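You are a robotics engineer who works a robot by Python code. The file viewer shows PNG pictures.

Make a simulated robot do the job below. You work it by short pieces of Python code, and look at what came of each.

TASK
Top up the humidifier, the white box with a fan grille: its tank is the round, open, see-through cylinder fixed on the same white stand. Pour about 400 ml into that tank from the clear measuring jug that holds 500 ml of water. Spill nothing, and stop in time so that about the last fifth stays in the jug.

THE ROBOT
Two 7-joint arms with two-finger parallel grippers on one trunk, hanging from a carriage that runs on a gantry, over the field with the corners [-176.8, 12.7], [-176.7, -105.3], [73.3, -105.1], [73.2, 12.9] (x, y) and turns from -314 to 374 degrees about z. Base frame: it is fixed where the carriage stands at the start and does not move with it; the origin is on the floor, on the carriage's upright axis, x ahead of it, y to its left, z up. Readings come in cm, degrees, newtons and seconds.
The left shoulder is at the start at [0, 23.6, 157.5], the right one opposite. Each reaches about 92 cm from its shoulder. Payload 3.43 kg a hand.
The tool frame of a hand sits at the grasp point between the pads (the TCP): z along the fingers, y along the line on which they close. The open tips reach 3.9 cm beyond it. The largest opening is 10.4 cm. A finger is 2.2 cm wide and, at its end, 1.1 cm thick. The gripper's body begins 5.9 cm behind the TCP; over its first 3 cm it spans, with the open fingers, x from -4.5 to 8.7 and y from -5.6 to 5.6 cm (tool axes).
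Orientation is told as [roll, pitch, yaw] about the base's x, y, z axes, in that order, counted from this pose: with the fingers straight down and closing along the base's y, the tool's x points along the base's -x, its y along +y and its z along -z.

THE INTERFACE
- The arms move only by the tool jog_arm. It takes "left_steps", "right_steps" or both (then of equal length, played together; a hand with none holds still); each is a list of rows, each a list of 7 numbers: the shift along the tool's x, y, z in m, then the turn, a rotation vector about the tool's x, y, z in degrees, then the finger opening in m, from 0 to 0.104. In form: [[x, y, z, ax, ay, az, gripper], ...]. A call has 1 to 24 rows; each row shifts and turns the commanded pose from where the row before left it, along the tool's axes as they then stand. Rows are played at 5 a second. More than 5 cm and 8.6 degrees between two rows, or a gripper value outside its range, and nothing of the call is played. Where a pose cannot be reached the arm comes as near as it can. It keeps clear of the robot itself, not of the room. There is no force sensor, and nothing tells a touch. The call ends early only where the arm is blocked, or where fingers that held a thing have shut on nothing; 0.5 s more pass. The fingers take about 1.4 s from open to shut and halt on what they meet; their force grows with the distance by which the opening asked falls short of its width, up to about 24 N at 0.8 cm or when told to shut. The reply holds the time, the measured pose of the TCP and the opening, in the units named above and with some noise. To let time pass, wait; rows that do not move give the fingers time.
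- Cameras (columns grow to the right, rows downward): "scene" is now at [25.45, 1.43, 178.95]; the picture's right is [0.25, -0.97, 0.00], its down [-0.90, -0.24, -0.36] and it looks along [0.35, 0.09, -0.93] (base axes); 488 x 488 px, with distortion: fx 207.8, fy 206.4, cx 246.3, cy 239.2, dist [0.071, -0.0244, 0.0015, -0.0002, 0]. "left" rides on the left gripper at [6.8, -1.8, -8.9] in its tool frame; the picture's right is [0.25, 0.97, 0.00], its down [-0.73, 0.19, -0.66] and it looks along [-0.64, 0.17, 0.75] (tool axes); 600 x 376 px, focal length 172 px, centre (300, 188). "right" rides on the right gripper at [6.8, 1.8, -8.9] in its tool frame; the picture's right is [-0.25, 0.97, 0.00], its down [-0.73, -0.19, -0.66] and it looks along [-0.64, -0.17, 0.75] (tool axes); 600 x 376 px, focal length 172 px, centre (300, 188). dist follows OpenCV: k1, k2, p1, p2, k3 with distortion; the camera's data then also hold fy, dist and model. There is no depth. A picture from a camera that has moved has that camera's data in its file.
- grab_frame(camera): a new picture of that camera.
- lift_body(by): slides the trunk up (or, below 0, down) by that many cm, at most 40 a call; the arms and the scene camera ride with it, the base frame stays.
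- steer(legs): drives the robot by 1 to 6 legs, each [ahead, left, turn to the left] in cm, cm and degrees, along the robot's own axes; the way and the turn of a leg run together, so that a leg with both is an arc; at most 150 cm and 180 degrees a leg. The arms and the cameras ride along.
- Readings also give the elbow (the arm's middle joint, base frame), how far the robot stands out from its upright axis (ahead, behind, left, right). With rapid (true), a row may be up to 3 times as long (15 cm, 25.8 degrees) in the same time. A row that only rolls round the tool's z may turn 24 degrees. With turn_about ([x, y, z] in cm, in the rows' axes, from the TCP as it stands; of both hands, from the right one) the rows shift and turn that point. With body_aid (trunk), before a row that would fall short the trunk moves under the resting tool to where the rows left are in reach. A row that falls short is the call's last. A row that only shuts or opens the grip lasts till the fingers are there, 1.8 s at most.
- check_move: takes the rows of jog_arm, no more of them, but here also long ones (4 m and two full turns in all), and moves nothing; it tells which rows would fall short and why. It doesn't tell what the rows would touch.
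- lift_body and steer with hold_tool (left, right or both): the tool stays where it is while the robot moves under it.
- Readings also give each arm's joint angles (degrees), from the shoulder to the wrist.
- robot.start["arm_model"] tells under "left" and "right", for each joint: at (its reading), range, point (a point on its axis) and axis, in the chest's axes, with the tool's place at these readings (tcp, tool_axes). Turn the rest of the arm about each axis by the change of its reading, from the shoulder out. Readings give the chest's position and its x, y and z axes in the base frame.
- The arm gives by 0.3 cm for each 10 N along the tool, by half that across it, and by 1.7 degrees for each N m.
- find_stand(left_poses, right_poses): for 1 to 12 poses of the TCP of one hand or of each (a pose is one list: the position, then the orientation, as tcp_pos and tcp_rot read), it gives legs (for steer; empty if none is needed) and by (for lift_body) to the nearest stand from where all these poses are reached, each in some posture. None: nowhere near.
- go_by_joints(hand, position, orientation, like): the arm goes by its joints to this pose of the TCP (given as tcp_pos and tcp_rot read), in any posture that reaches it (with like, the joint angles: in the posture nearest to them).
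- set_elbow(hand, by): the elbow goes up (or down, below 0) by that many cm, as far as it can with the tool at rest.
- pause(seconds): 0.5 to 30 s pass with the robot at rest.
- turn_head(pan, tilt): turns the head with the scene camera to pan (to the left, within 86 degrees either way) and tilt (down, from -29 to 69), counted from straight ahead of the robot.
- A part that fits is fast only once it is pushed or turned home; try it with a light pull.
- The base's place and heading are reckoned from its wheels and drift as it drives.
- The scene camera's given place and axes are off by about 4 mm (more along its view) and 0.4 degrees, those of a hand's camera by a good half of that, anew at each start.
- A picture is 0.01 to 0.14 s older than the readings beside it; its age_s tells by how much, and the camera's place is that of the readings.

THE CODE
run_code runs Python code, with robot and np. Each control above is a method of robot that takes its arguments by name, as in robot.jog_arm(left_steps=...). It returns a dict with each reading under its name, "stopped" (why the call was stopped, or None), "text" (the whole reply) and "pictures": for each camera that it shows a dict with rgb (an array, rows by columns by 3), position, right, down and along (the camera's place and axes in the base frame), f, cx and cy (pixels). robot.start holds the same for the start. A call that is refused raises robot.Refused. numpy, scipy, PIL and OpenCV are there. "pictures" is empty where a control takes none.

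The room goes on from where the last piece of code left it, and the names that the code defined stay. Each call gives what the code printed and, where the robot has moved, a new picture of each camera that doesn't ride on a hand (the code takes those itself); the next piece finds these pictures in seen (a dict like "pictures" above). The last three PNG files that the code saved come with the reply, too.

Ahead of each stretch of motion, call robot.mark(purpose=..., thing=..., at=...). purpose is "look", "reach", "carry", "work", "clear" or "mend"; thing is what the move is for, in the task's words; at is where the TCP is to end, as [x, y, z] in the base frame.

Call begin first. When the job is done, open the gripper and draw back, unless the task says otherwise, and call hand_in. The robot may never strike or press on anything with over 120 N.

Request:
begin()

```text
The code runs in /workdir/runs/start0.
t: 0.0
left_tcp_pos: [31.73, 25.02, 118.2]
left_tcp_rot: [0.0, 0.0, 0.0]
left_finger_gap: 10.4
left_joint angles: [2.4, -16.8, 8.0, 126.3, 107.5, 162.0, 105.1]
left_elbow: [-3.21, 23.28, 125.74]
right_tcp_pos: [47.36, -4.5, 125.5]
right_tcp_rot: [0.1, 0.0, 0.0]
right_finger_gap: 10.4
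right_joint angles: [-22.0, 7.2, 37.8, 73.0, 106.1, 163.5, 128.1]
right_elbow: [14.89, -17.76, 132.93]
trunk travel left (down, up): [-58.9, 5.1]
robot x, y, heading: [-0.29, 0.26, -0.1]
stands out: [53.8, 11.4, 31.5, 32.8]
chest position: [0.04, -0.05, 157.62]
chest axes: [[1.0, 0.0, 0.0], [0.0, 1.0, 0.0], [0.0, 0.0, 1.0]]
head pan, tilt: [14.7, 68.8]
at 0 s; pictures: scene
```

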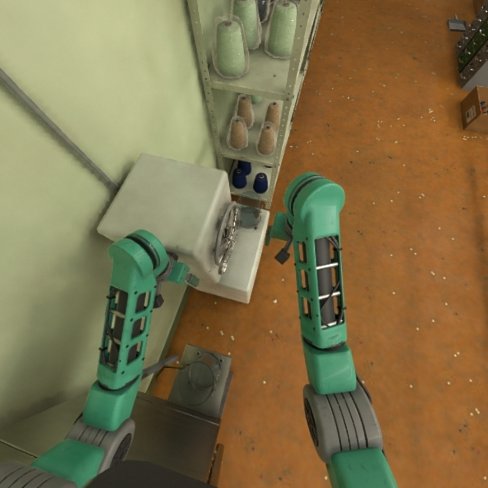

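```python
from PIL import Image
import json
print(robot.start.keys())
print(robot.start["text"])
print(robot.start["arm_model"])
def save(p,name,s=2):
    im=Image.fromarray(np.asarray(p['rgb']).astype('uint8'))
    im=im.resize((im.width*s,im.height*s),Image.LANCZOS); im.save(name)
for c in ['scene','left','right']:
    r=robot.grab_frame(camera=c)
    p=r['pictures'][c]
    print({k:v for k,v in p.items() if k!='rgb'})
    save(p,c+'.png')
```

```text
dict_keys(['stopped', 'text', 't', 'left_tcp_pos', 'left_tcp_rot', 'left_finger_gap', 'left_joint angles', 'left_elbow', 'right_tcp_pos', 'right_tcp_rot', 'right_finger_gap', 'right_joint angles', 'right_elbow', 'trunk travel left (down, up)', 'robot x, y, heading', 'stands out', 'chest position', 'chest axes', 'head pan, tilt', 'pictures', 'arm_model'])
t: 0.0
left_tcp_pos: [31.73, 25.02, 118.2]
left_tcp_rot: [0.0, 0.0, 0.0]
left_finger_gap: 10.4
left_joint angles: [2.4, -16.8, 8.0, 126.3, 107.5, 162.0, 105.1]
left_elbow: [-3.21, 23.28, 125.74]
right_tcp_pos: [47.36, -4.5, 125.5]
right_tcp_rot: [0.1, 0.0, 0.0]
right_finger_gap: 10.4
right_joint angles: [-22.0, 7.2, 37.8, 73.0, 106.1, 163.5, 128.1]
right_elbow: [14.89, -17.76, 132.93]
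trunk travel left (down, up): [-58.9, 5.1]
robot x, y, heading: [-0.29, 0.26, -0.1]
stands out: [53.8, 11.4, 31.5, 32.8]
chest position: [0.04, -0.05, 157.62]
chest axes: [[1.0, 0.0, 0.0], [0.0, 1.0, 0.0], [0.0, 0.0, 1.0]]
head pan, tilt: [14.7, 68.8]
{'left': {'at': [2.44, -16.79, 8.03, 126.34, 107.55, 162.02, 105.11], 'range': [[-107.0, 107.0], [-66.0, 124.0], [-26.0, 95.0], [2.0, 147.0], [-164.0, 164.0], [-164.0, 164.0], [-172.0, 172.0]], 'point': [[0.0, 23.59, 10.28], [0.0, 23.59, 0.0], [-4.67, 23.39, -15.48], [-3.42, 23.45, -32.03], [8.98, 23.97, -29.78], [31.66, 24.94, -17.92], [31.66, 24.94, -24.92]], 'axis': [[0.0, 0.0, 1.0], [0.0425, -0.9991, 0.0], [0.0425, -0.9991, 0.0], [0.0425, -0.9991, 0.0], [-0.8856, -0.0377, -0.463], [-0.836, 0.2257, 0.5002], [0.0001, 0.0, 1.0]], 'slides': [False, False, False, False, False, False, False], 'tcp': [31.66, 24.94, -39.37], 'tool_axes': [[-1.0, 0.0, 0.0001], [0.0, 1.0, 0.0], [-0.0001, 0.0, -1.0]]}, 'right': {'at': [-21.96, 7.2, 37.76, 73.0, 106.15, 163.51, 128.11], 'range': [[-107.0, 107.0], [-66.0, 124.0], [-26.0, 95.0], [2.0, 147.0], [-164.0, 164.0], [-164.0, 164.0], [-172.0, 172.0]], 'point': [[0.0, -23.59, 10.28], [0.0, -23.59, 0.0], [1.88, -22.83, -16.04], [14.94, -17.57, -24.83], [26.44, -12.93, -22.49], [47.42, -4.47, -10.49], [47.42, -4.47, -17.49]], 'axis': [[0.0, 0.0, -1.0], [0.3739, -0.9275, 0.0], [0.3739, -0.9275, 0.0], [0.3739, -0.9275, 0.0], [0.8192, 0.3303, 0.4689], [0.6814, 0.5344, -0.5001], [0.0001, -0.0001, -1.0]], 'slides': [False, False, False, False, False, False, False], 'tcp': [47.42, -4.47, -31.93], 'tool_axes': [[-1.0, 0.0001, -0.0001], [0.0001, 1.0, -0.0001], [0.0001, -0.0001, -1.0]]}}
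{'position': array([ 25.45,   1.43, 178.95]), 'right': array([ 0.2543, -0.9671,  0.    ]), 'down': array([-0.9014, -0.237 , -0.3624]), 'along': array([ 0.3504,  0.0921, -0.932 ]), 'f': 207.8, 'cx': 246.3, 'cy': 239.2, 'fy': 206.4, 'dist': array([ 0.071 , -0.0244,  0.0015, -0.0002,  0.    ]), 'model': 'radial', 'age_s': 0.047}
{'position': array([ 24.85,  23.13, 127.09]), 'right': array([-2.540e-01,  9.672e-01, -9.000e-04]), 'down': array([0.7293, 0.1921, 0.6568]), 'along': array([ 0.6353,  0.1663, -0.7541]), 'f': 172.0, 'cx': 300.0, 'cy': 188.0, 'age_s': 0.022}
{'position': array([ 40.63,  -2.72, 134.44]), 'right': array([ 2.525e-01,  9.676e-01, -7.000e-04]), 'down': array([ 0.73  , -0.19  ,  0.6565]), 'along': array([ 0.6352, -0.1662, -0.7543]), 'f': 172.0, 'cx': 300.0, 'cy': 188.0, 'age_s': 0.037}
at 0 s; pictures: scene.png, left.png, right.png
```

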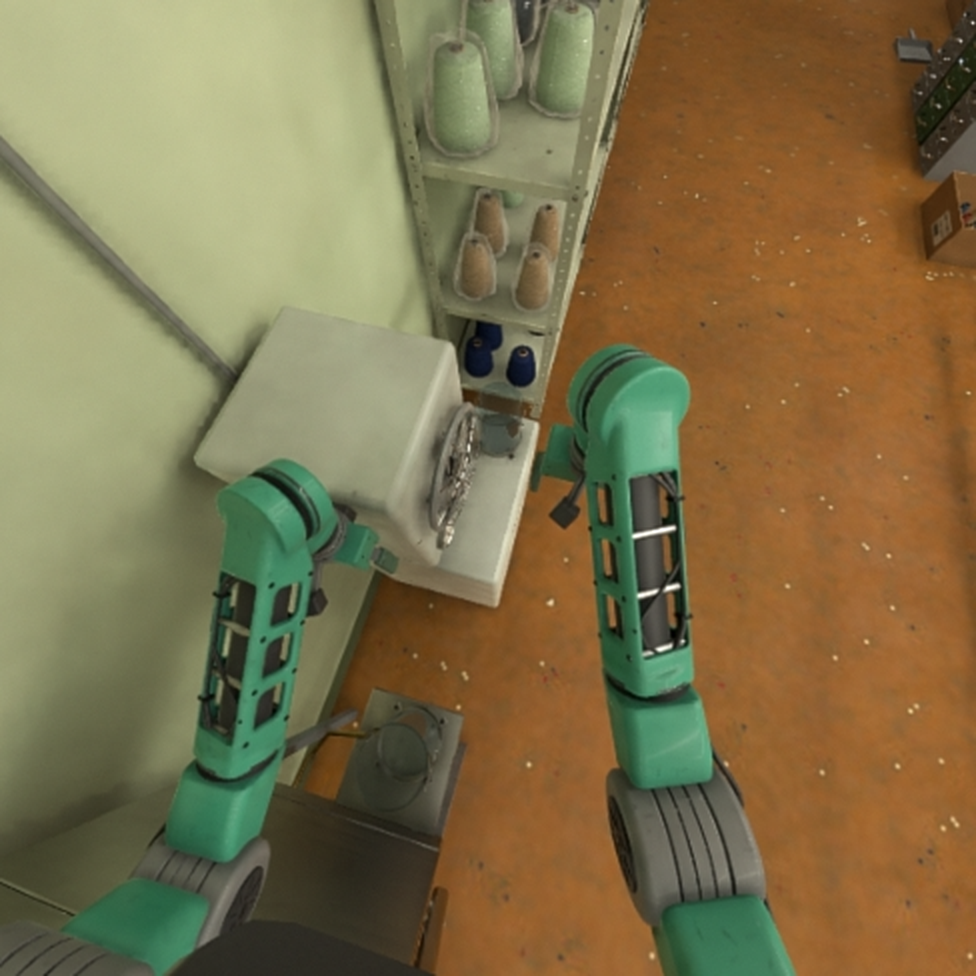

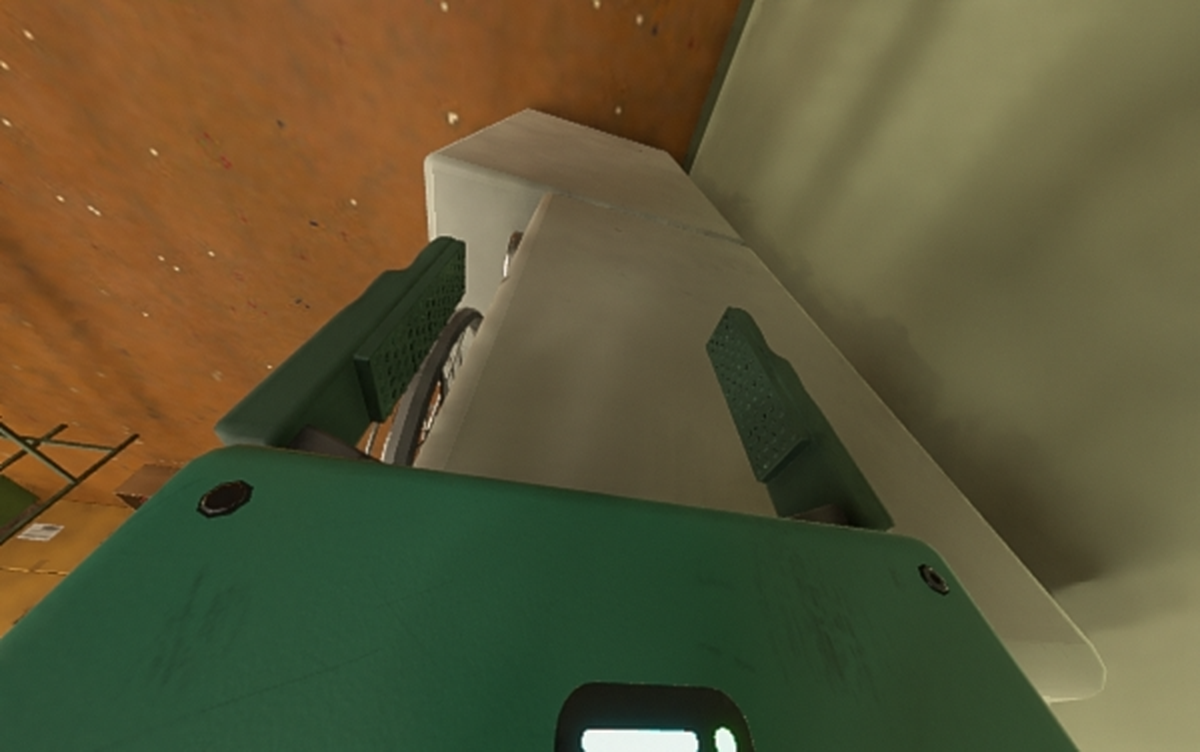

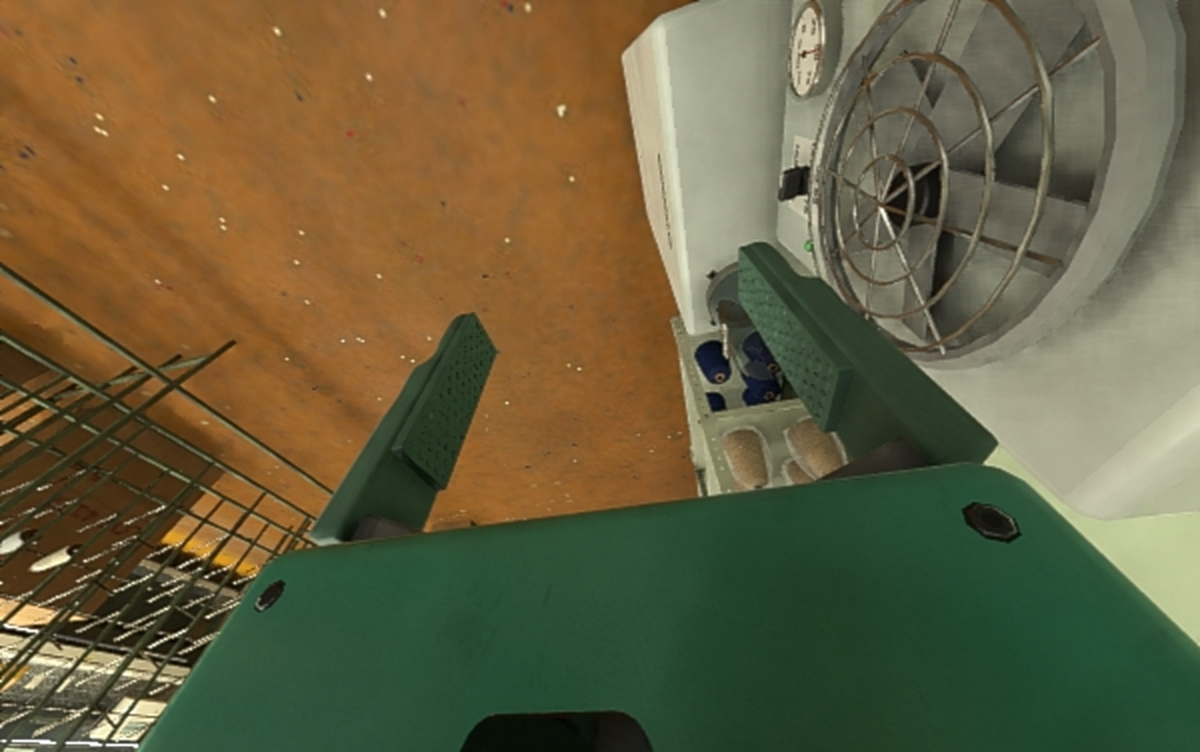

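```python
import cv2
from scipy.spatial.transform import Rotation as Rot
def crop(p,box,name,s=6):
    im=Image.fromarray(np.asarray(p['rgb']).astype('uint8')).crop(box)
    im=im.resize((im.width*s,im.height*s),Image.BICUBIC); im.save(name)
def ray(p,u,v):
    fx=p['f'];fy=p.get('fy',fx)
    if 'dist' in p:
        K=np.array([[fx,0,p['cx']],[0,fy,p['cy']],[0,0,1]])
        xy=cv2.undistortPointsIter(np.array([[[u,v]]],float),K,np.array(p['dist']),None,None,(3,100,1e-9))[0,0]
    else: xy=[(u-p['cx'])/fx,(v-p['cy'])/fy]
    d=xy[0]*np.array(p['right'])+xy[1]*np.array(p['down'])+np.array(p['along'])
    return np.array(p['position']),d/np.linalg.norm(d)
def onz(p,u,v,z):
    o,d=ray(p,u,v); return o+d*(z-o[2])/d[2]
def proj(p,X):
    X=np.atleast_2d(X)-np.array(p['position'])
    c=np.stack([X@p['right'],X@p['down'],X@p['along']],1)
    fx=p['f'];fy=p.get('fy',fx)
    K=np.array([[fx,0,p['cx']],[0,fy,p['cy']],[0,0,1]])
    return cv2.projectPoints(c,np.zeros(3),np.zeros(3),K,np.array(p.get('dist',np.zeros(5))))[0][:,0]
def tri(obs):
    A=np.zeros((3,3));b=np.zeros(3);rs=[]
    for p,u,v in obs:
        o,d=ray(p,u,v);M=np.eye(3)-np.outer(d,d);A+=M;b+=M@o;rs.append((o,M))
    X=np.linalg.solve(A,b)
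    return X,[float(np.linalg.norm(M@(X-o))) for o,M in rs]
np.set_printoptions(precision=2,suppress=True)
S0=robot.grab_frame(camera='scene')['pictures']['scene']
R0=robot.grab_frame(camera='right')['pictures']['right']
L0=robot.grab_frame(camera='left')['pictures']['left']
crop(S0,(190,170,310,310),'a.png',7)
crop(S0,(130,320,260,460),'b.png',7)
crop(R0,(300,80,450,220),'c.png',6)
```

```text
at 0 s; pictures: a.png, b.png, c.png
```

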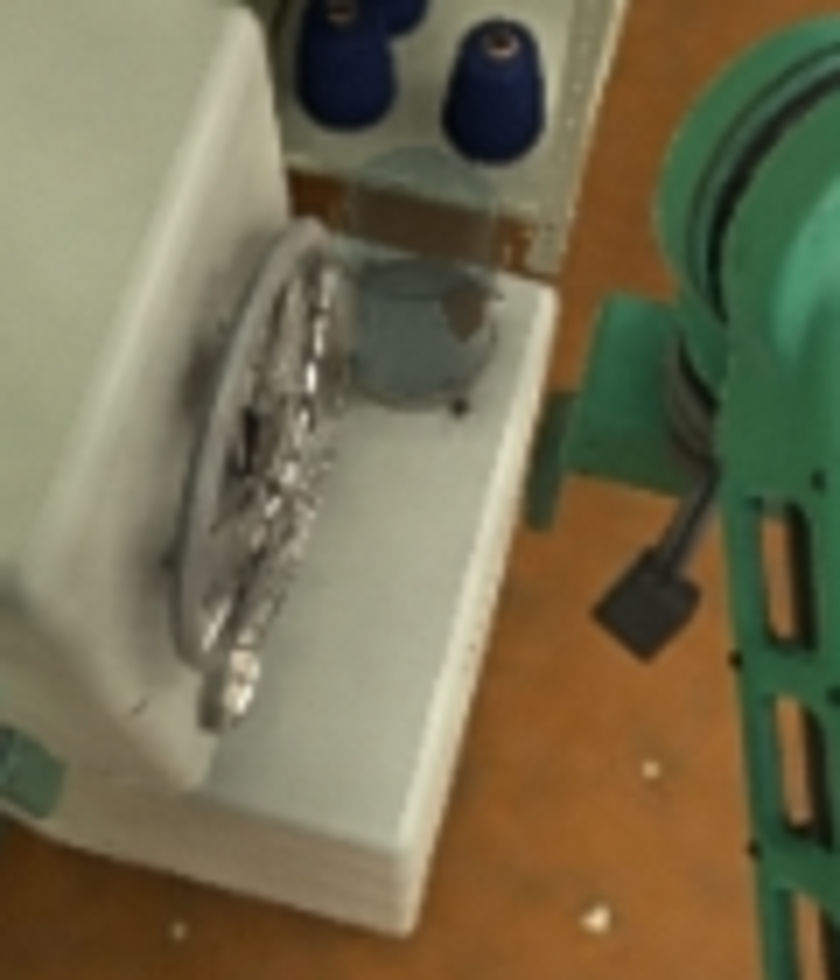

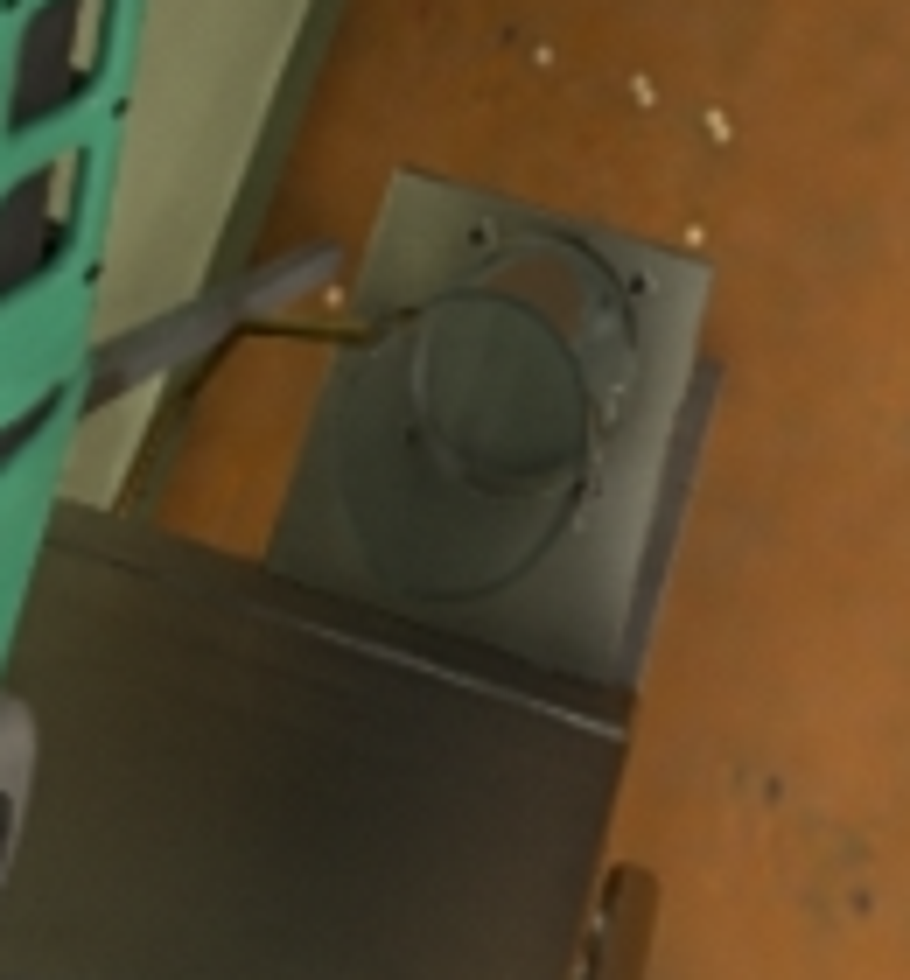

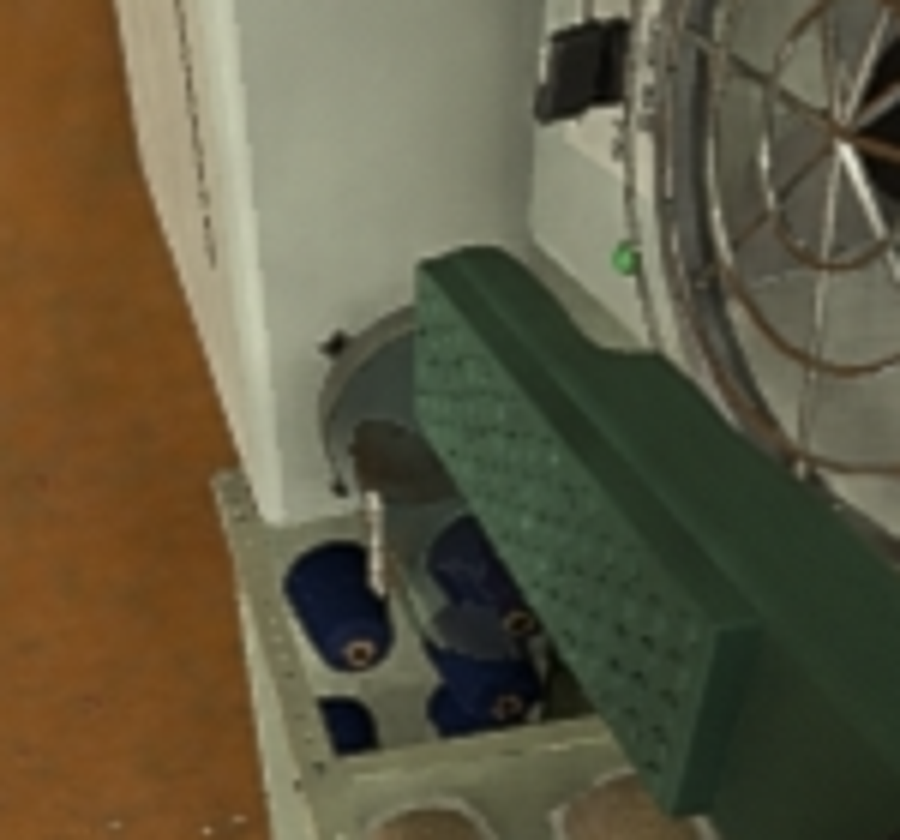

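```python
robot.mark(purpose="look",thing="clear measuring jug",at=[47.4,-4.5,125.5])
r=robot.turn_head(pan=-86,tilt=50)
print(r['text'])
S1=robot.grab_frame(camera='scene')['pictures']['scene']
save(S1,'a.png')
```

```text
t: 2.2
left_tcp_pos: [31.73, 25.02, 118.2]
left_tcp_rot: [0.0, 0.0, 0.0]
left_finger_gap: 10.4
left_joint angles: [2.4, -16.8, 8.0, 126.3, 107.5, 162.0, 105.1]
left_elbow: [-3.21, 23.28, 125.74]
right_tcp_pos: [47.37, -4.5, 125.5]
right_tcp_rot: [0.1, 0.0, 0.0]
right_finger_gap: 10.4
right_joint angles: [-22.0, 7.2, 37.8, 73.0, 106.1, 163.5, 128.1]
right_elbow: [14.89, -17.76, 132.93]
trunk travel left (down, up): [-58.9, 5.1]
robot x, y, heading: [-0.29, 0.26, -0.1]
stands out: [53.8, 11.4, 31.5, 32.8]
chest position: [0.04, -0.05, 157.62]
chest axes: [[1.0, 0.0, 0.0], [0.0, 1.0, 0.0], [0.0, 0.0, 1.0]]
head pan, tilt: [-86.0, 49.9]
at 2 s; pictures: scene, a.png
```

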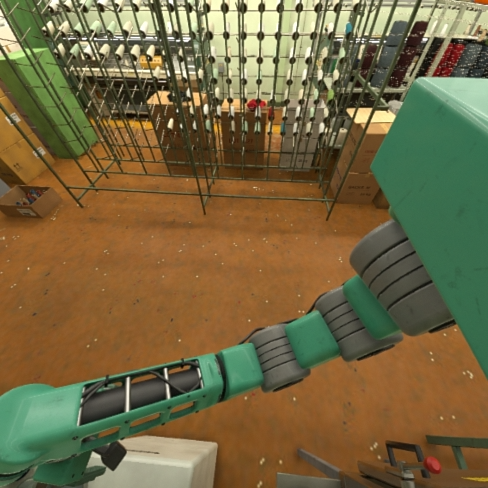

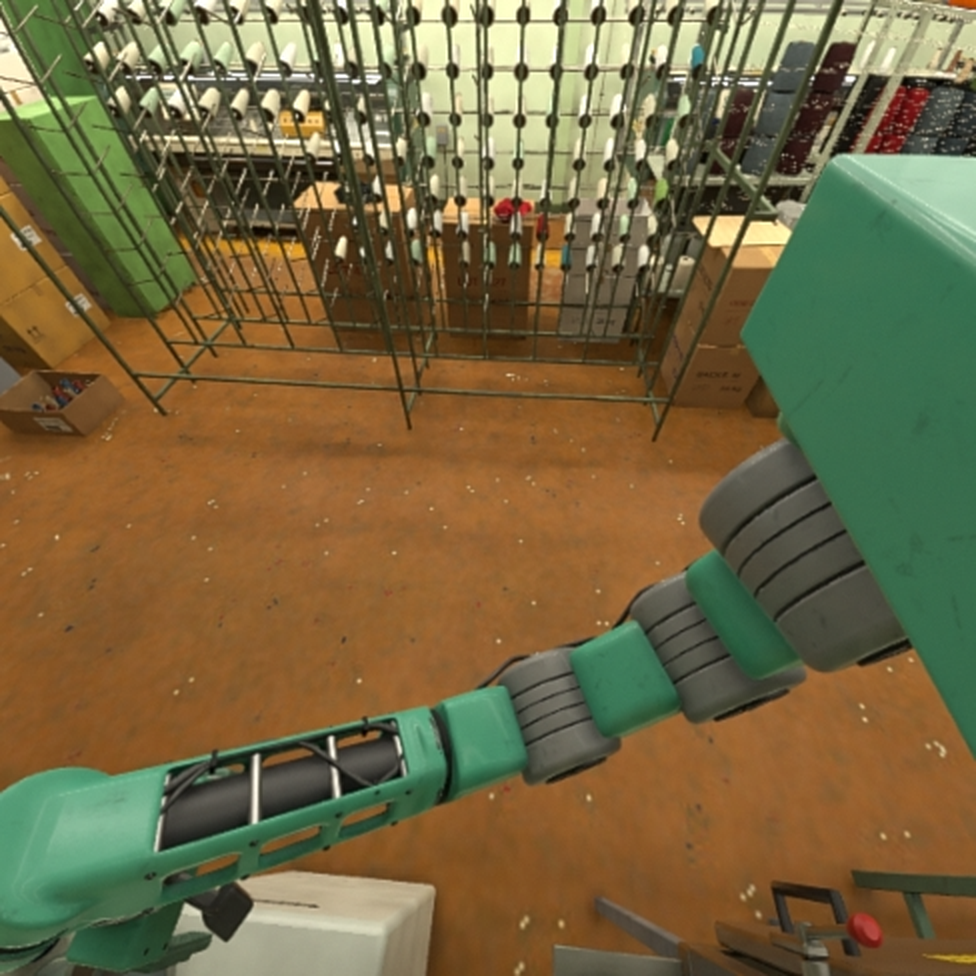

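```python
print(S1['position'])
print('floor corner',onz(S0,248.9,303.6,0),onz(S1,217.5,443.5,0),onz(L0,264,54.5,0))
print('stand top corner',tri([(S0,247.1,291.1),(S1,192.5,467.5),(L0,214,79)]))
print('stand far corner',tri([(S0,190+550/7,170+290/7),(R0,300+268/6,80+520/6)]))
print('bolt',tri([(S0,190+459/7,170+407/7),(R0,300+336/6,80+343/6)]))
print('hum top corner',tri([(S0,98,230),(L0,552,340)]))
print('hum top corner far',tri([(S0,226,172),(R0,545,256)]))
print('rack',onz(S1,82,207,0),onz(S1,204,214,0),onz(S1,327,220,0))
for z in (60,80,100,120): print(z,onz(S1,432,465,z),onz(S0,200,378,z),onz(S0,220,425,z))
```

```text
[ 20.55  -7.77 181.18]
floor corner [38.22  2.58  0.  ] [37.21  3.81  0.  ] [37.16  4.5   0.  ]
stand top corner (array([37.59,  4.59, 77.76]), [0.43151647073813737, 0.36684526029007647, 0.08041168076533085])
stand far corner (array([81.81,  4.16, 78.53]), [0.5030001418823856, 0.5030001418823707])
bolt (array([67.67,  8.01, 84.09]), [0.4080185803306817, 0.4080185803306712])
hum top corner (array([ 37.86,  47.55, 124.57]), [0.3347663757913547, 0.334766375791352])
hum top corner far (array([ 65.93,  19.09, 124.95]), [0.4737570100449254, 0.4737570100449169])
rack [ 242.04 -198.86    0.  ] [  87.59 -197.87    0.  ] [ -64.99 -197.62    0.  ]
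60 [-52.05  -0.13  60.  ] [-4.32 16.36 60.  ] [-18.31   1.91  60.  ]
80 [-40.07  -1.39  80.  ] [ 0.68 13.85 80.  ] [-10.95   1.83  80.  ]
100 [-28.08  -2.65 100.  ] [  5.69  11.34 100.  ] [ -3.59   1.75 100.  ]
120 [-16.1   -3.91 120.  ] [ 10.7    8.83 120.  ] [  3.76   1.67 120.  ]
at 2 s; pictures: none, as the robot has not moved
```

```python
robot.mark(purpose="look",thing="clear measuring jug",at=[-25,-20,125.5])
r=robot.steer(legs=[[-22,-55,0],[-15,-3,90]])
print(r['text'])
r=robot.turn_head(pan=25,tilt=50)
S2=robot.grab_frame(camera='scene')['pictures']['scene']
save(S2,'a.png')
```

```text
t: 4.9
left_tcp_pos: [30.92, 23.09, 118.13]
left_tcp_rot: [0.0, 0.0, 0.0]
left_finger_gap: 10.4
left_joint angles: [2.4, -16.8, 8.0, 126.3, 107.5, 162.0, 105.1]
left_elbow: [-4.23, 21.47, 125.55]
right_tcp_pos: [46.72, -6.26, 125.59]
right_tcp_rot: [0.1, 0.0, 0.0]
right_finger_gap: 10.4
right_joint angles: [-22.0, 7.2, 37.8, 73.0, 106.1, 163.5, 128.1]
right_elbow: [14.49, -19.27, 132.69]
trunk travel left (down, up): [-58.9, 5.1]
robot x, y, heading: [-0.9, -1.72, -0.1]
stands out: [53.8, 11.4, 31.5, 32.8]
chest position: [-0.7, -1.89, 157.49]
chest axes: [[1.0, 0.0, 0.0], [0.0, 1.0, 0.0], [0.0, 0.0, 1.0]]
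head pan, tilt: [-86.0, 49.9]
stopped in leg 1: the robot was blocked (the scanner: something stands in an arm's way); the commanded pose is now the measured one
at 7 s; pictures: scene, a.png
```

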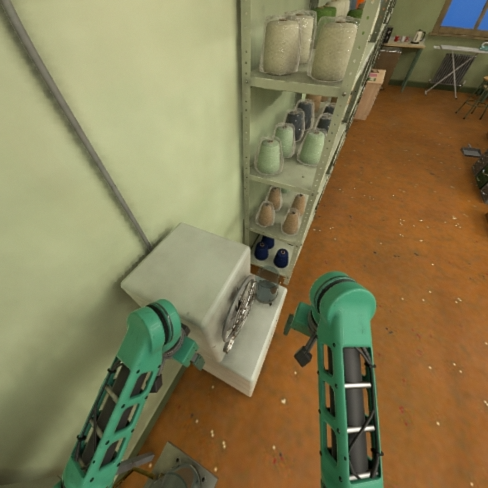

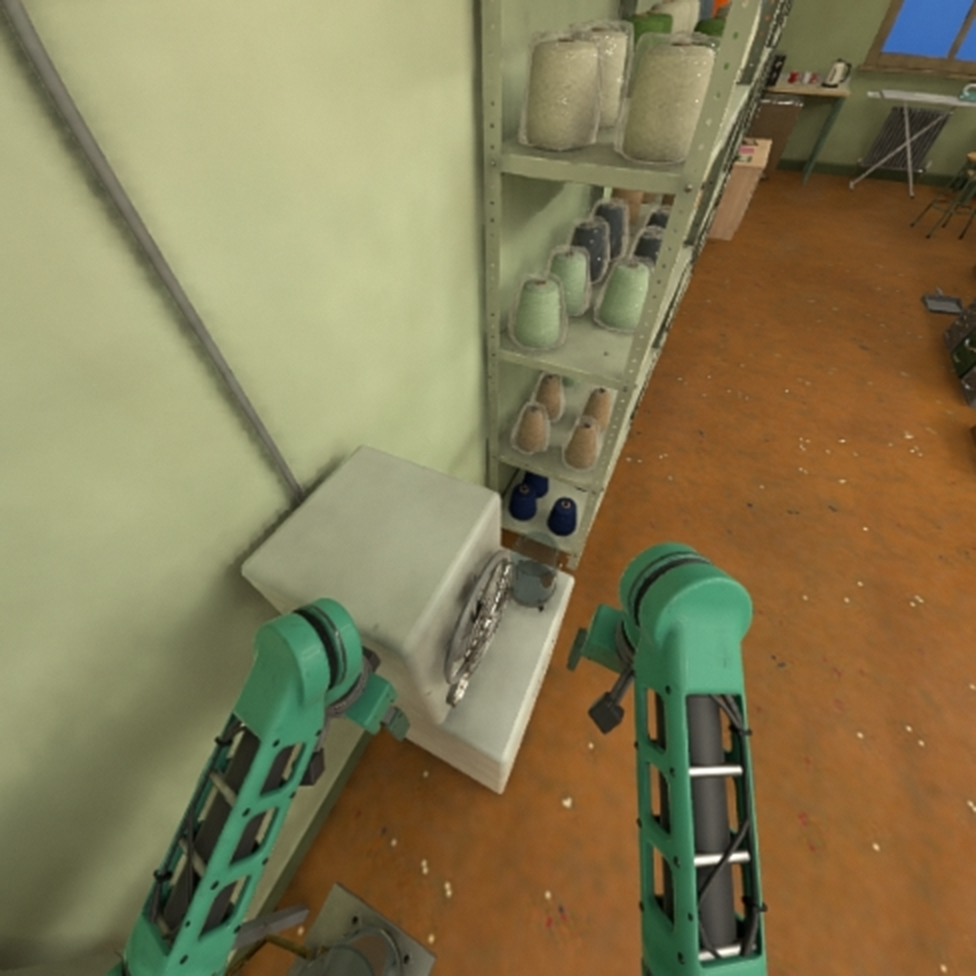

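```python
robot.mark(purpose="look",thing="clear measuring jug",at=[-20,-20,125.5])
r=robot.steer(legs=[[1,-58,0],[-22,5,90]])
print(r['text'])
S3=robot.grab_frame(camera='scene')['pictures']['scene']
save(S3,'a.png')
```

```text
t: 14.4
left_tcp_pos: [-42.01, -39.16, 118.17]
left_tcp_rot: [0.1, 0.0, 91.4]
left_finger_gap: 10.4
left_joint angles: [2.5, -16.8, 8.0, 126.4, 107.6, 162.0, 105.1]
left_elbow: [-39.8, -73.86, 125.44]
right_tcp_pos: [-12.88, -22.69, 125.63]
right_tcp_rot: [0.0, -0.1, 91.2]
right_finger_gap: 10.4
right_joint angles: [-22.0, 7.2, 37.8, 73.0, 106.1, 163.5, 128.1]
right_elbow: [1.15, -55.07, 132.43]
trunk travel left (down, up): [-58.9, 5.1]
robot x, y, heading: [-16.45, -70.25, 91.2]
stands out: [53.8, 11.4, 31.5, 32.8]
chest position: [-16.41, -70.38, 157.54]
chest axes: [[-0.0219, 0.9998, 0.0], [-0.9998, -0.0219, -0.0001], [-0.0001, 0.0, 1.0]]
head pan, tilt: [25.0, 49.9]
cut short: leg 2
at 14 s; pictures: scene, a.png
```

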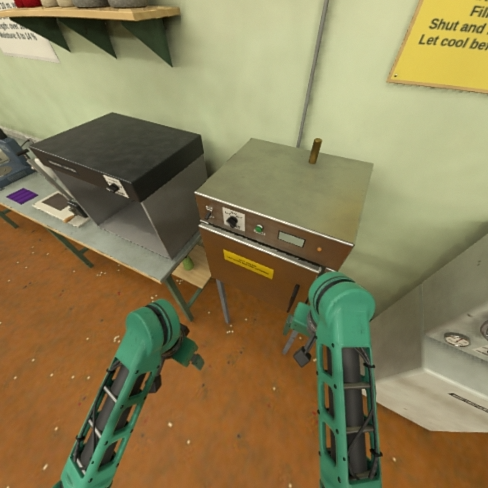

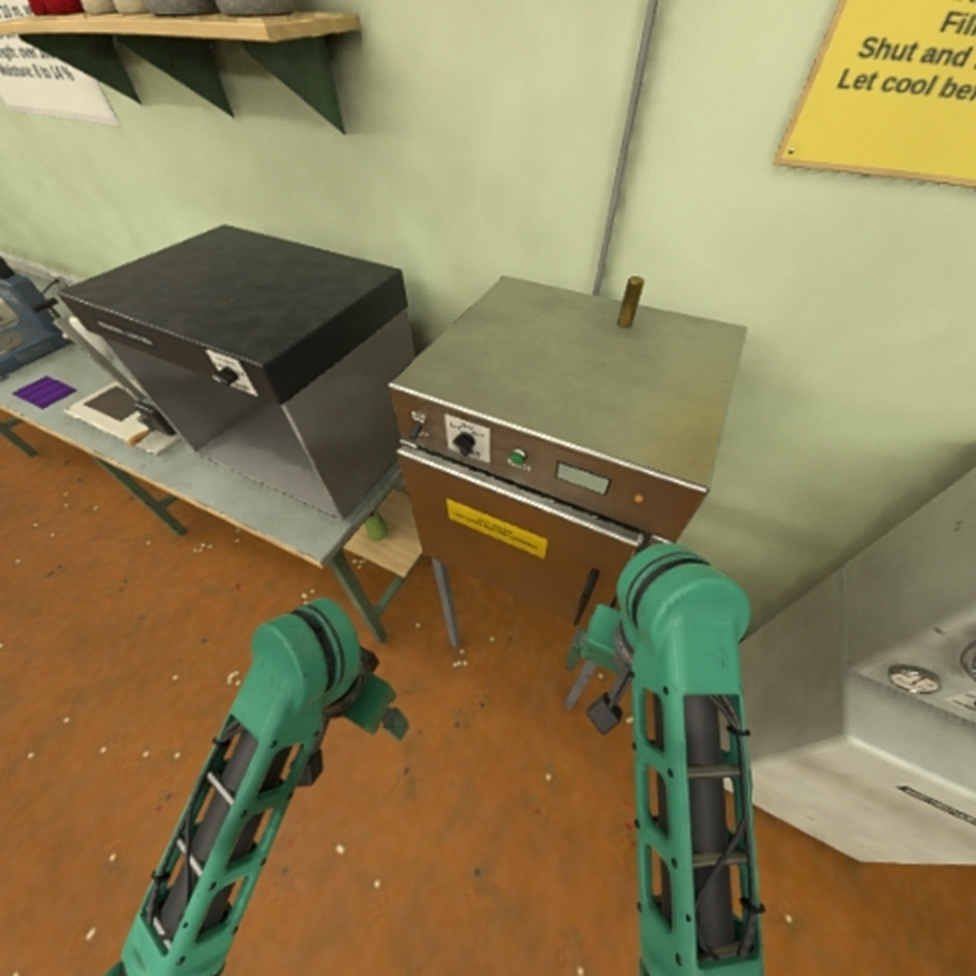

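```python
r=robot.turn_head(pan=70,tilt=35)
S4=robot.grab_frame(camera='scene')['pictures']['scene']
save(S4,'a.png')
```

```text
at 16 s; pictures: scene, a.png
```

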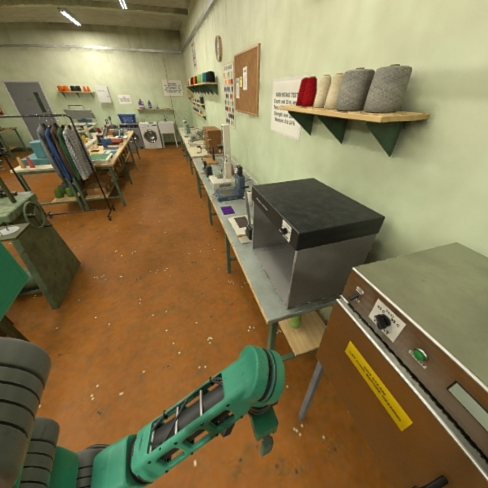

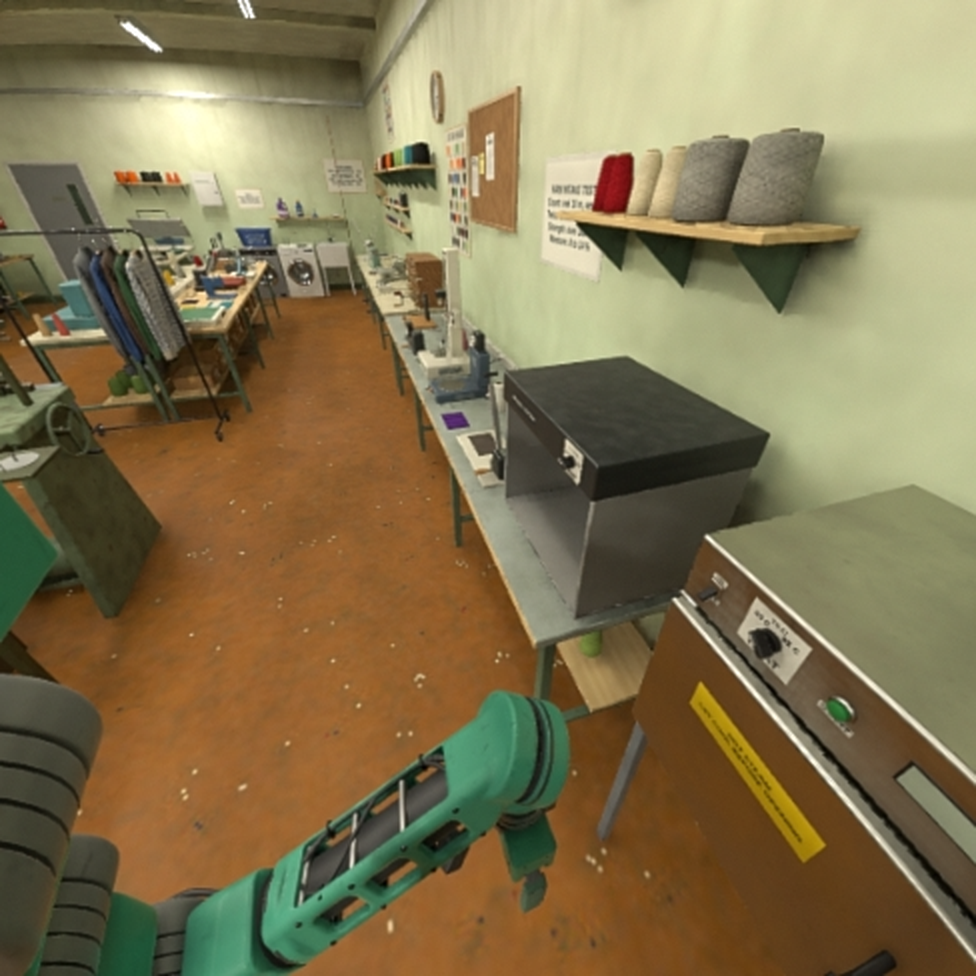

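```python
crop(S4,(170,115,290,255),'a.png',7)
crop(S3,(0,100,130,260),'b.png',6)
print(onz(S4,227,210,76),onz(S4,267,323,76),onz(S4,55,308,0),onz(S4,80,263,0),onz(S4,30,340,0))
print(tri([(S4,267,323),(S3,162,282)]),tri([(S4,227.5,210),(S3,22,196)]))
L1=robot.grab_frame(camera='left')['pictures']['left']
R1=robot.grab_frame(camera='right')['pictures']['right']
Image.fromarray(np.vstack([L1['rgb'][::-1,::-1],R1['rgb'][::-1,::-1]])).resize((1200,1504),Image.LANCZOS).save('c.png')
```

```text
[-233.03    0.03   76.  ] [-88.17 -13.67  76.  ] [-220.65 -185.96    0.  ] [-292.25 -182.72    0.  ] [-187.85 -193.59    0.  ]
(array([-98.84,  -7.77,  58.11]), [0.29499403866238216, 0.294994038662394]) (array([-234.21,    0.68,   74.93]), [0.4041926265216021, 0.4041926265215765])
at 16 s; pictures: a.png, b.png, c.png
```

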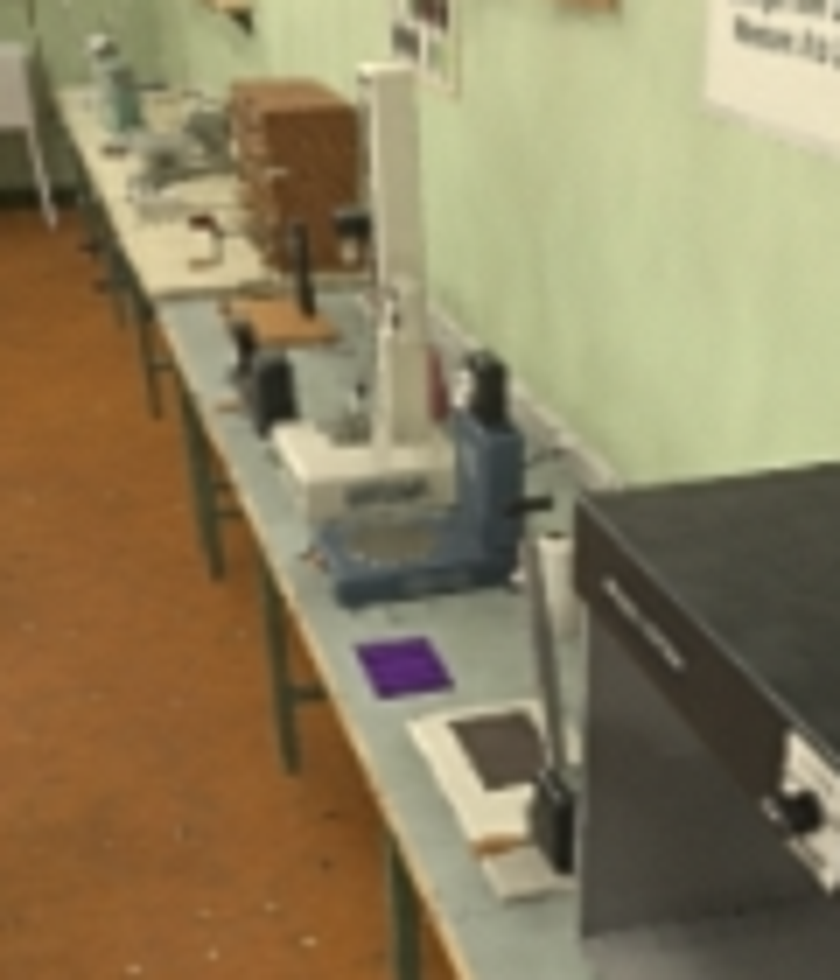

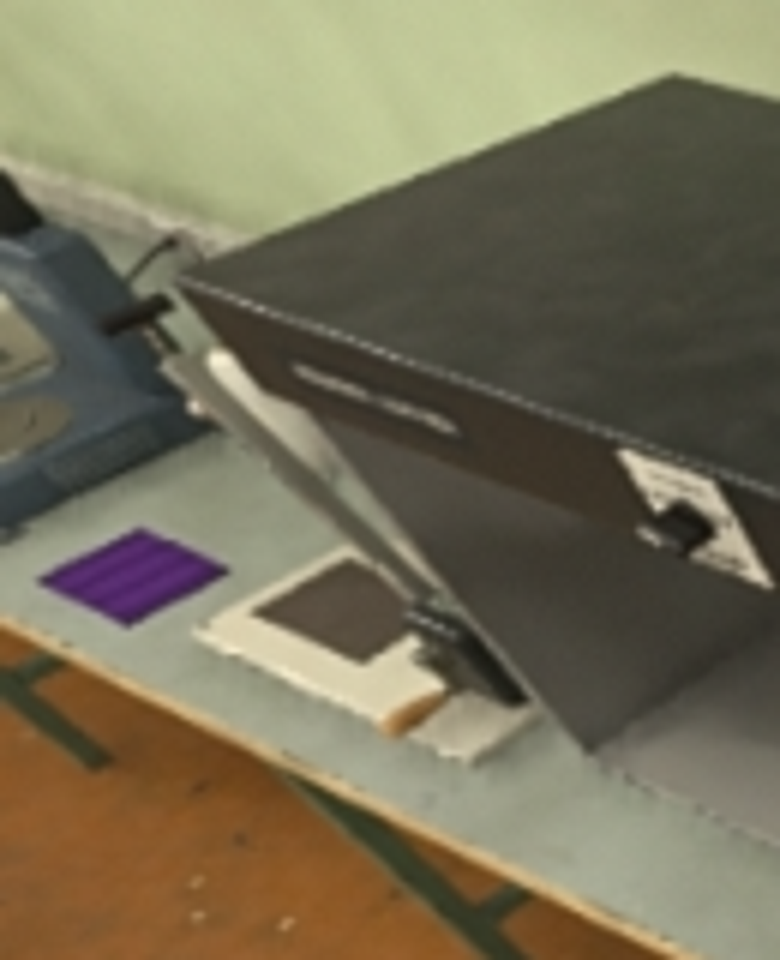

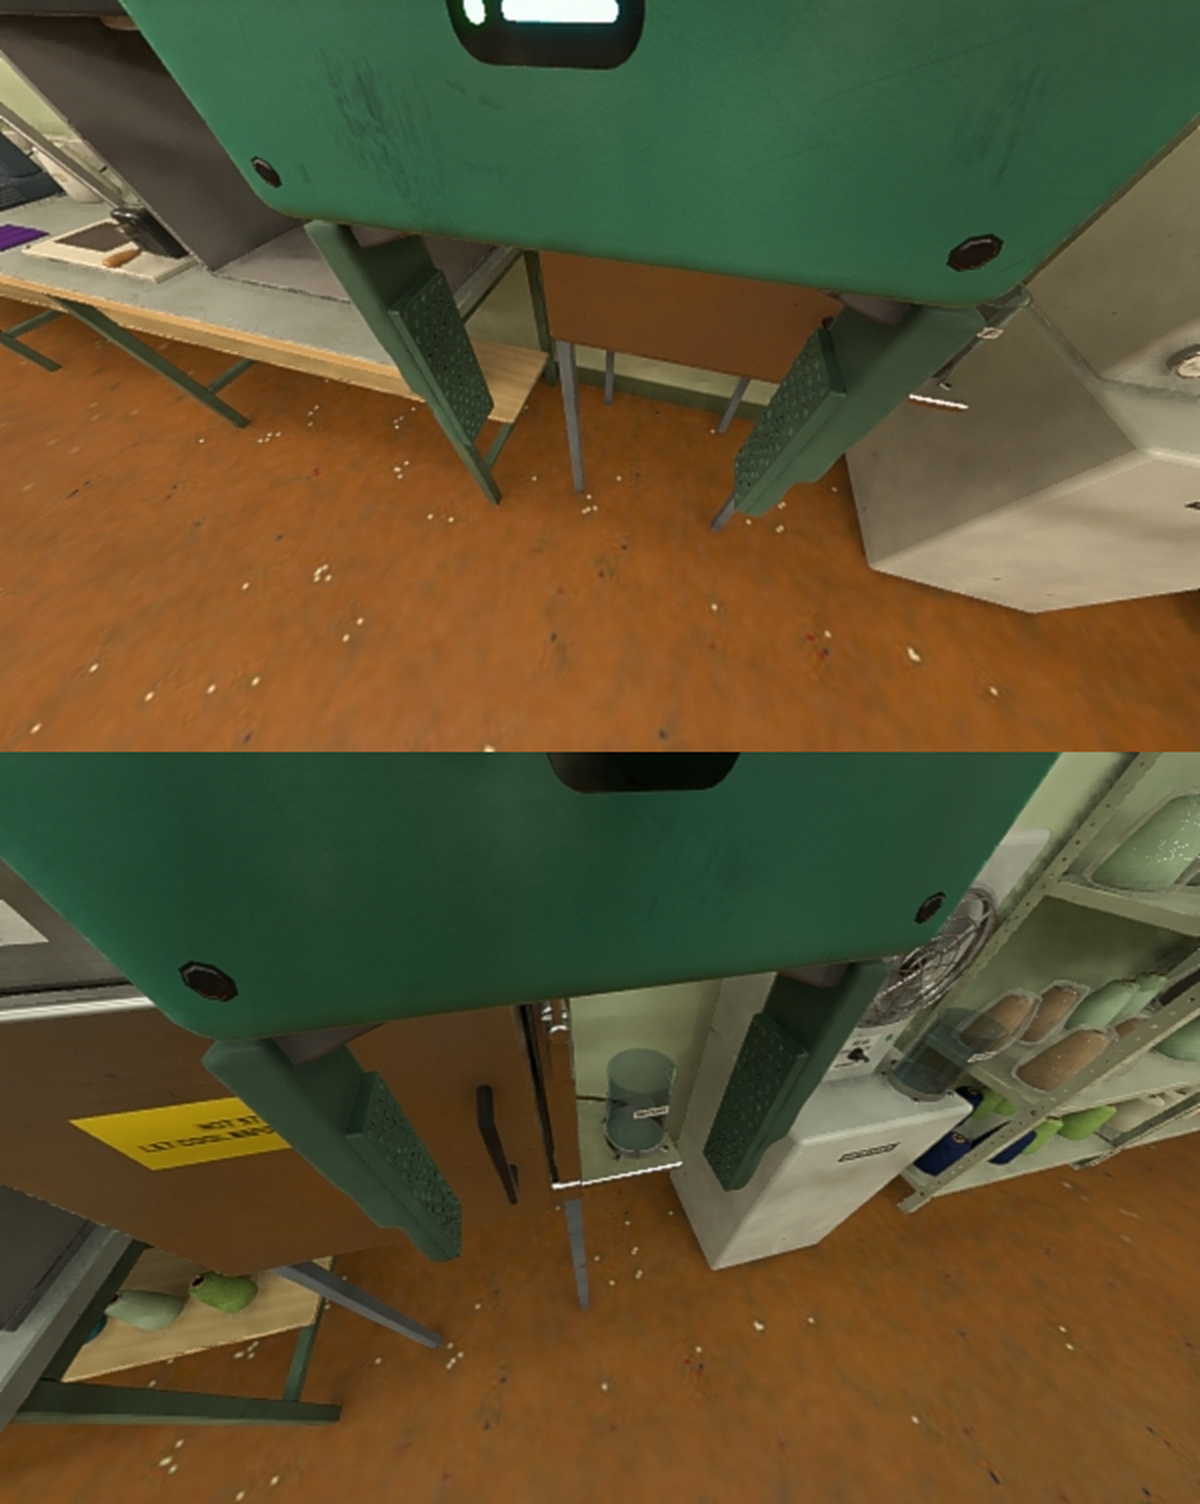

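```python
robot.mark(purpose="look",thing="clear measuring jug",at=[-110,-80,125.5])
r=robot.steer(legs=[[22,45,89]])
print(r['text'])
r=robot.turn_head(pan=30,tilt=40)
S5=robot.grab_frame(camera='scene')['pictures']['scene']
save(S5,'a.png')
```

```text
t: 20.1
left_tcp_pos: [-90.16, -110.69, 118.18]
left_tcp_rot: [0.0, 0.0, -179.1]
left_finger_gap: 10.4
left_joint angles: [2.5, -16.8, 8.0, 126.4, 107.6, 162.0, 105.1]
left_elbow: [-55.02, -108.61, 125.69]
right_tcp_pos: [-106.34, -81.62, 125.57]
right_tcp_rot: [0.0, 0.0, -179.1]
right_finger_gap: 10.4
right_joint angles: [-22.0, 7.2, 37.8, 73.0, 106.1, 163.5, 128.1]
right_elbow: [-74.06, -68.31, 132.63]
trunk travel left (down, up): [-58.9, 5.1]
robot x, y, heading: [-58.66, -85.46, -179.3]
stands out: [53.8, 11.4, 31.5, 32.8]
chest position: [-58.84, -85.44, 157.52]
chest axes: [[-0.9999, -0.0137, 0.0], [0.0137, -0.9999, -0.0001], [0.0, -0.0001, 1.0]]
head pan, tilt: [70.0, 34.9]
cut short: leg 1
at 22 s; pictures: scene, a.png
```

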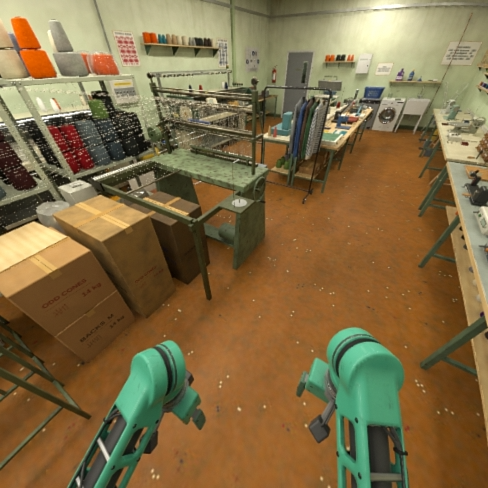

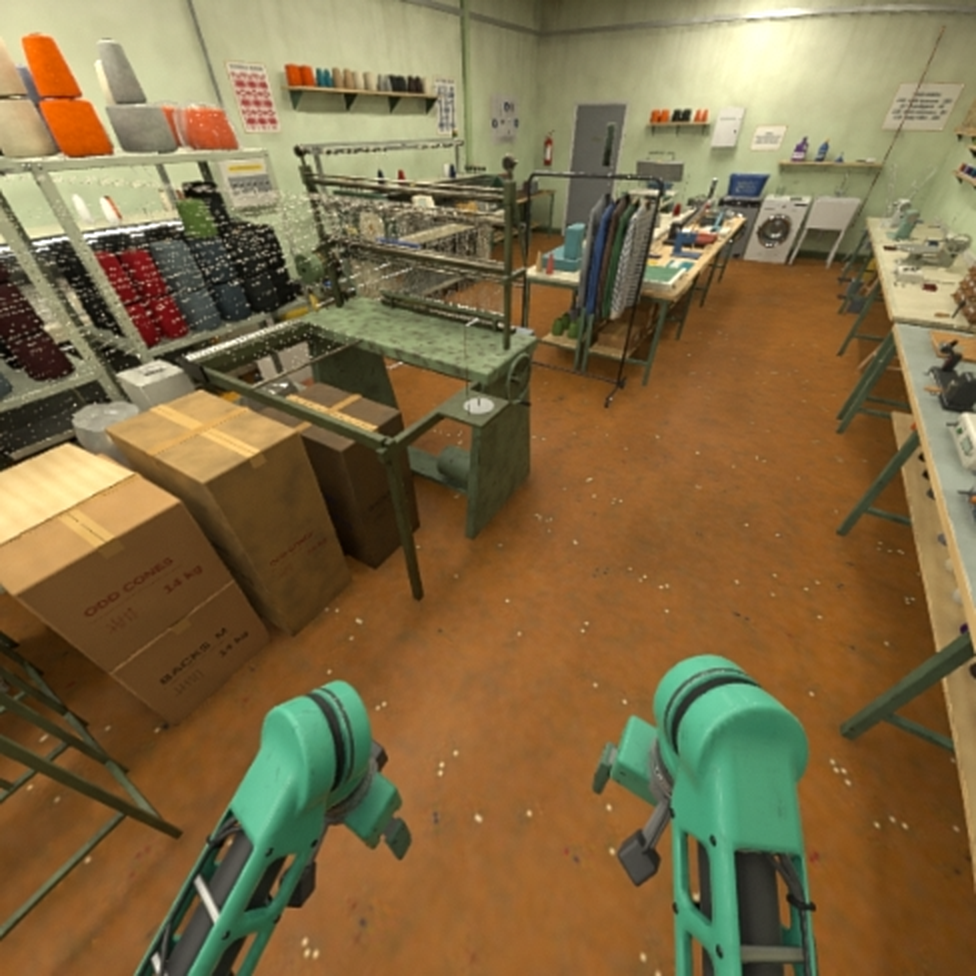

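```python
robot.mark(purpose="look",thing="clear measuring jug",at=[-150,-25,125.5])
r=robot.steer(legs=[[60,-5,0],[35,20,-90]])
print(r['text'])
r=robot.turn_head(pan=0,tilt=50)
S6=robot.grab_frame(camera='scene')['pictures']['scene']
save(S6,'a.png')
L2=robot.grab_frame(camera='left')['pictures']['left']
R2=robot.grab_frame(camera='right')['pictures']['right']
Image.fromarray(np.vstack([L2['rgb'][::-1,::-1],R2['rgb'][::-1,::-1]])).resize((1200,1504),Image.LANCZOS).save('c.png')
```

```text
t: 28.8
left_tcp_pos: [-178.14, -38.99, 118.16]
left_tcp_rot: [-0.1, 0.0, 89.0]
left_finger_gap: 10.4
left_joint angles: [2.4, -16.8, 8.1, 126.3, 107.5, 162.1, 105.1]
left_elbow: [-177.28, -74.33, 125.52]
right_tcp_pos: [-148.43, -23.67, 125.67]
right_tcp_rot: [0.0, 0.0, 88.9]
right_finger_gap: 10.4
right_joint angles: [-21.9, 7.2, 37.8, 73.0, 106.2, 163.5, 128.1]
right_elbow: [-135.81, -56.26, 132.78]
trunk travel left (down, up): [-58.9, 5.1]
robot x, y, heading: [-153.75, -71.28, 89.1]
stands out: [53.8, 11.4, 31.5, 32.8]
chest position: [-153.77, -71.03, 157.54]
chest axes: [[0.0165, 0.9999, 0.0001], [-0.9999, 0.0165, -0.0002], [-0.0002, -0.0001, 1.0]]
head pan, tilt: [30.1, 40.0]
cut short: leg 2
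at 30 s; pictures: scene, a.png, c.png
```

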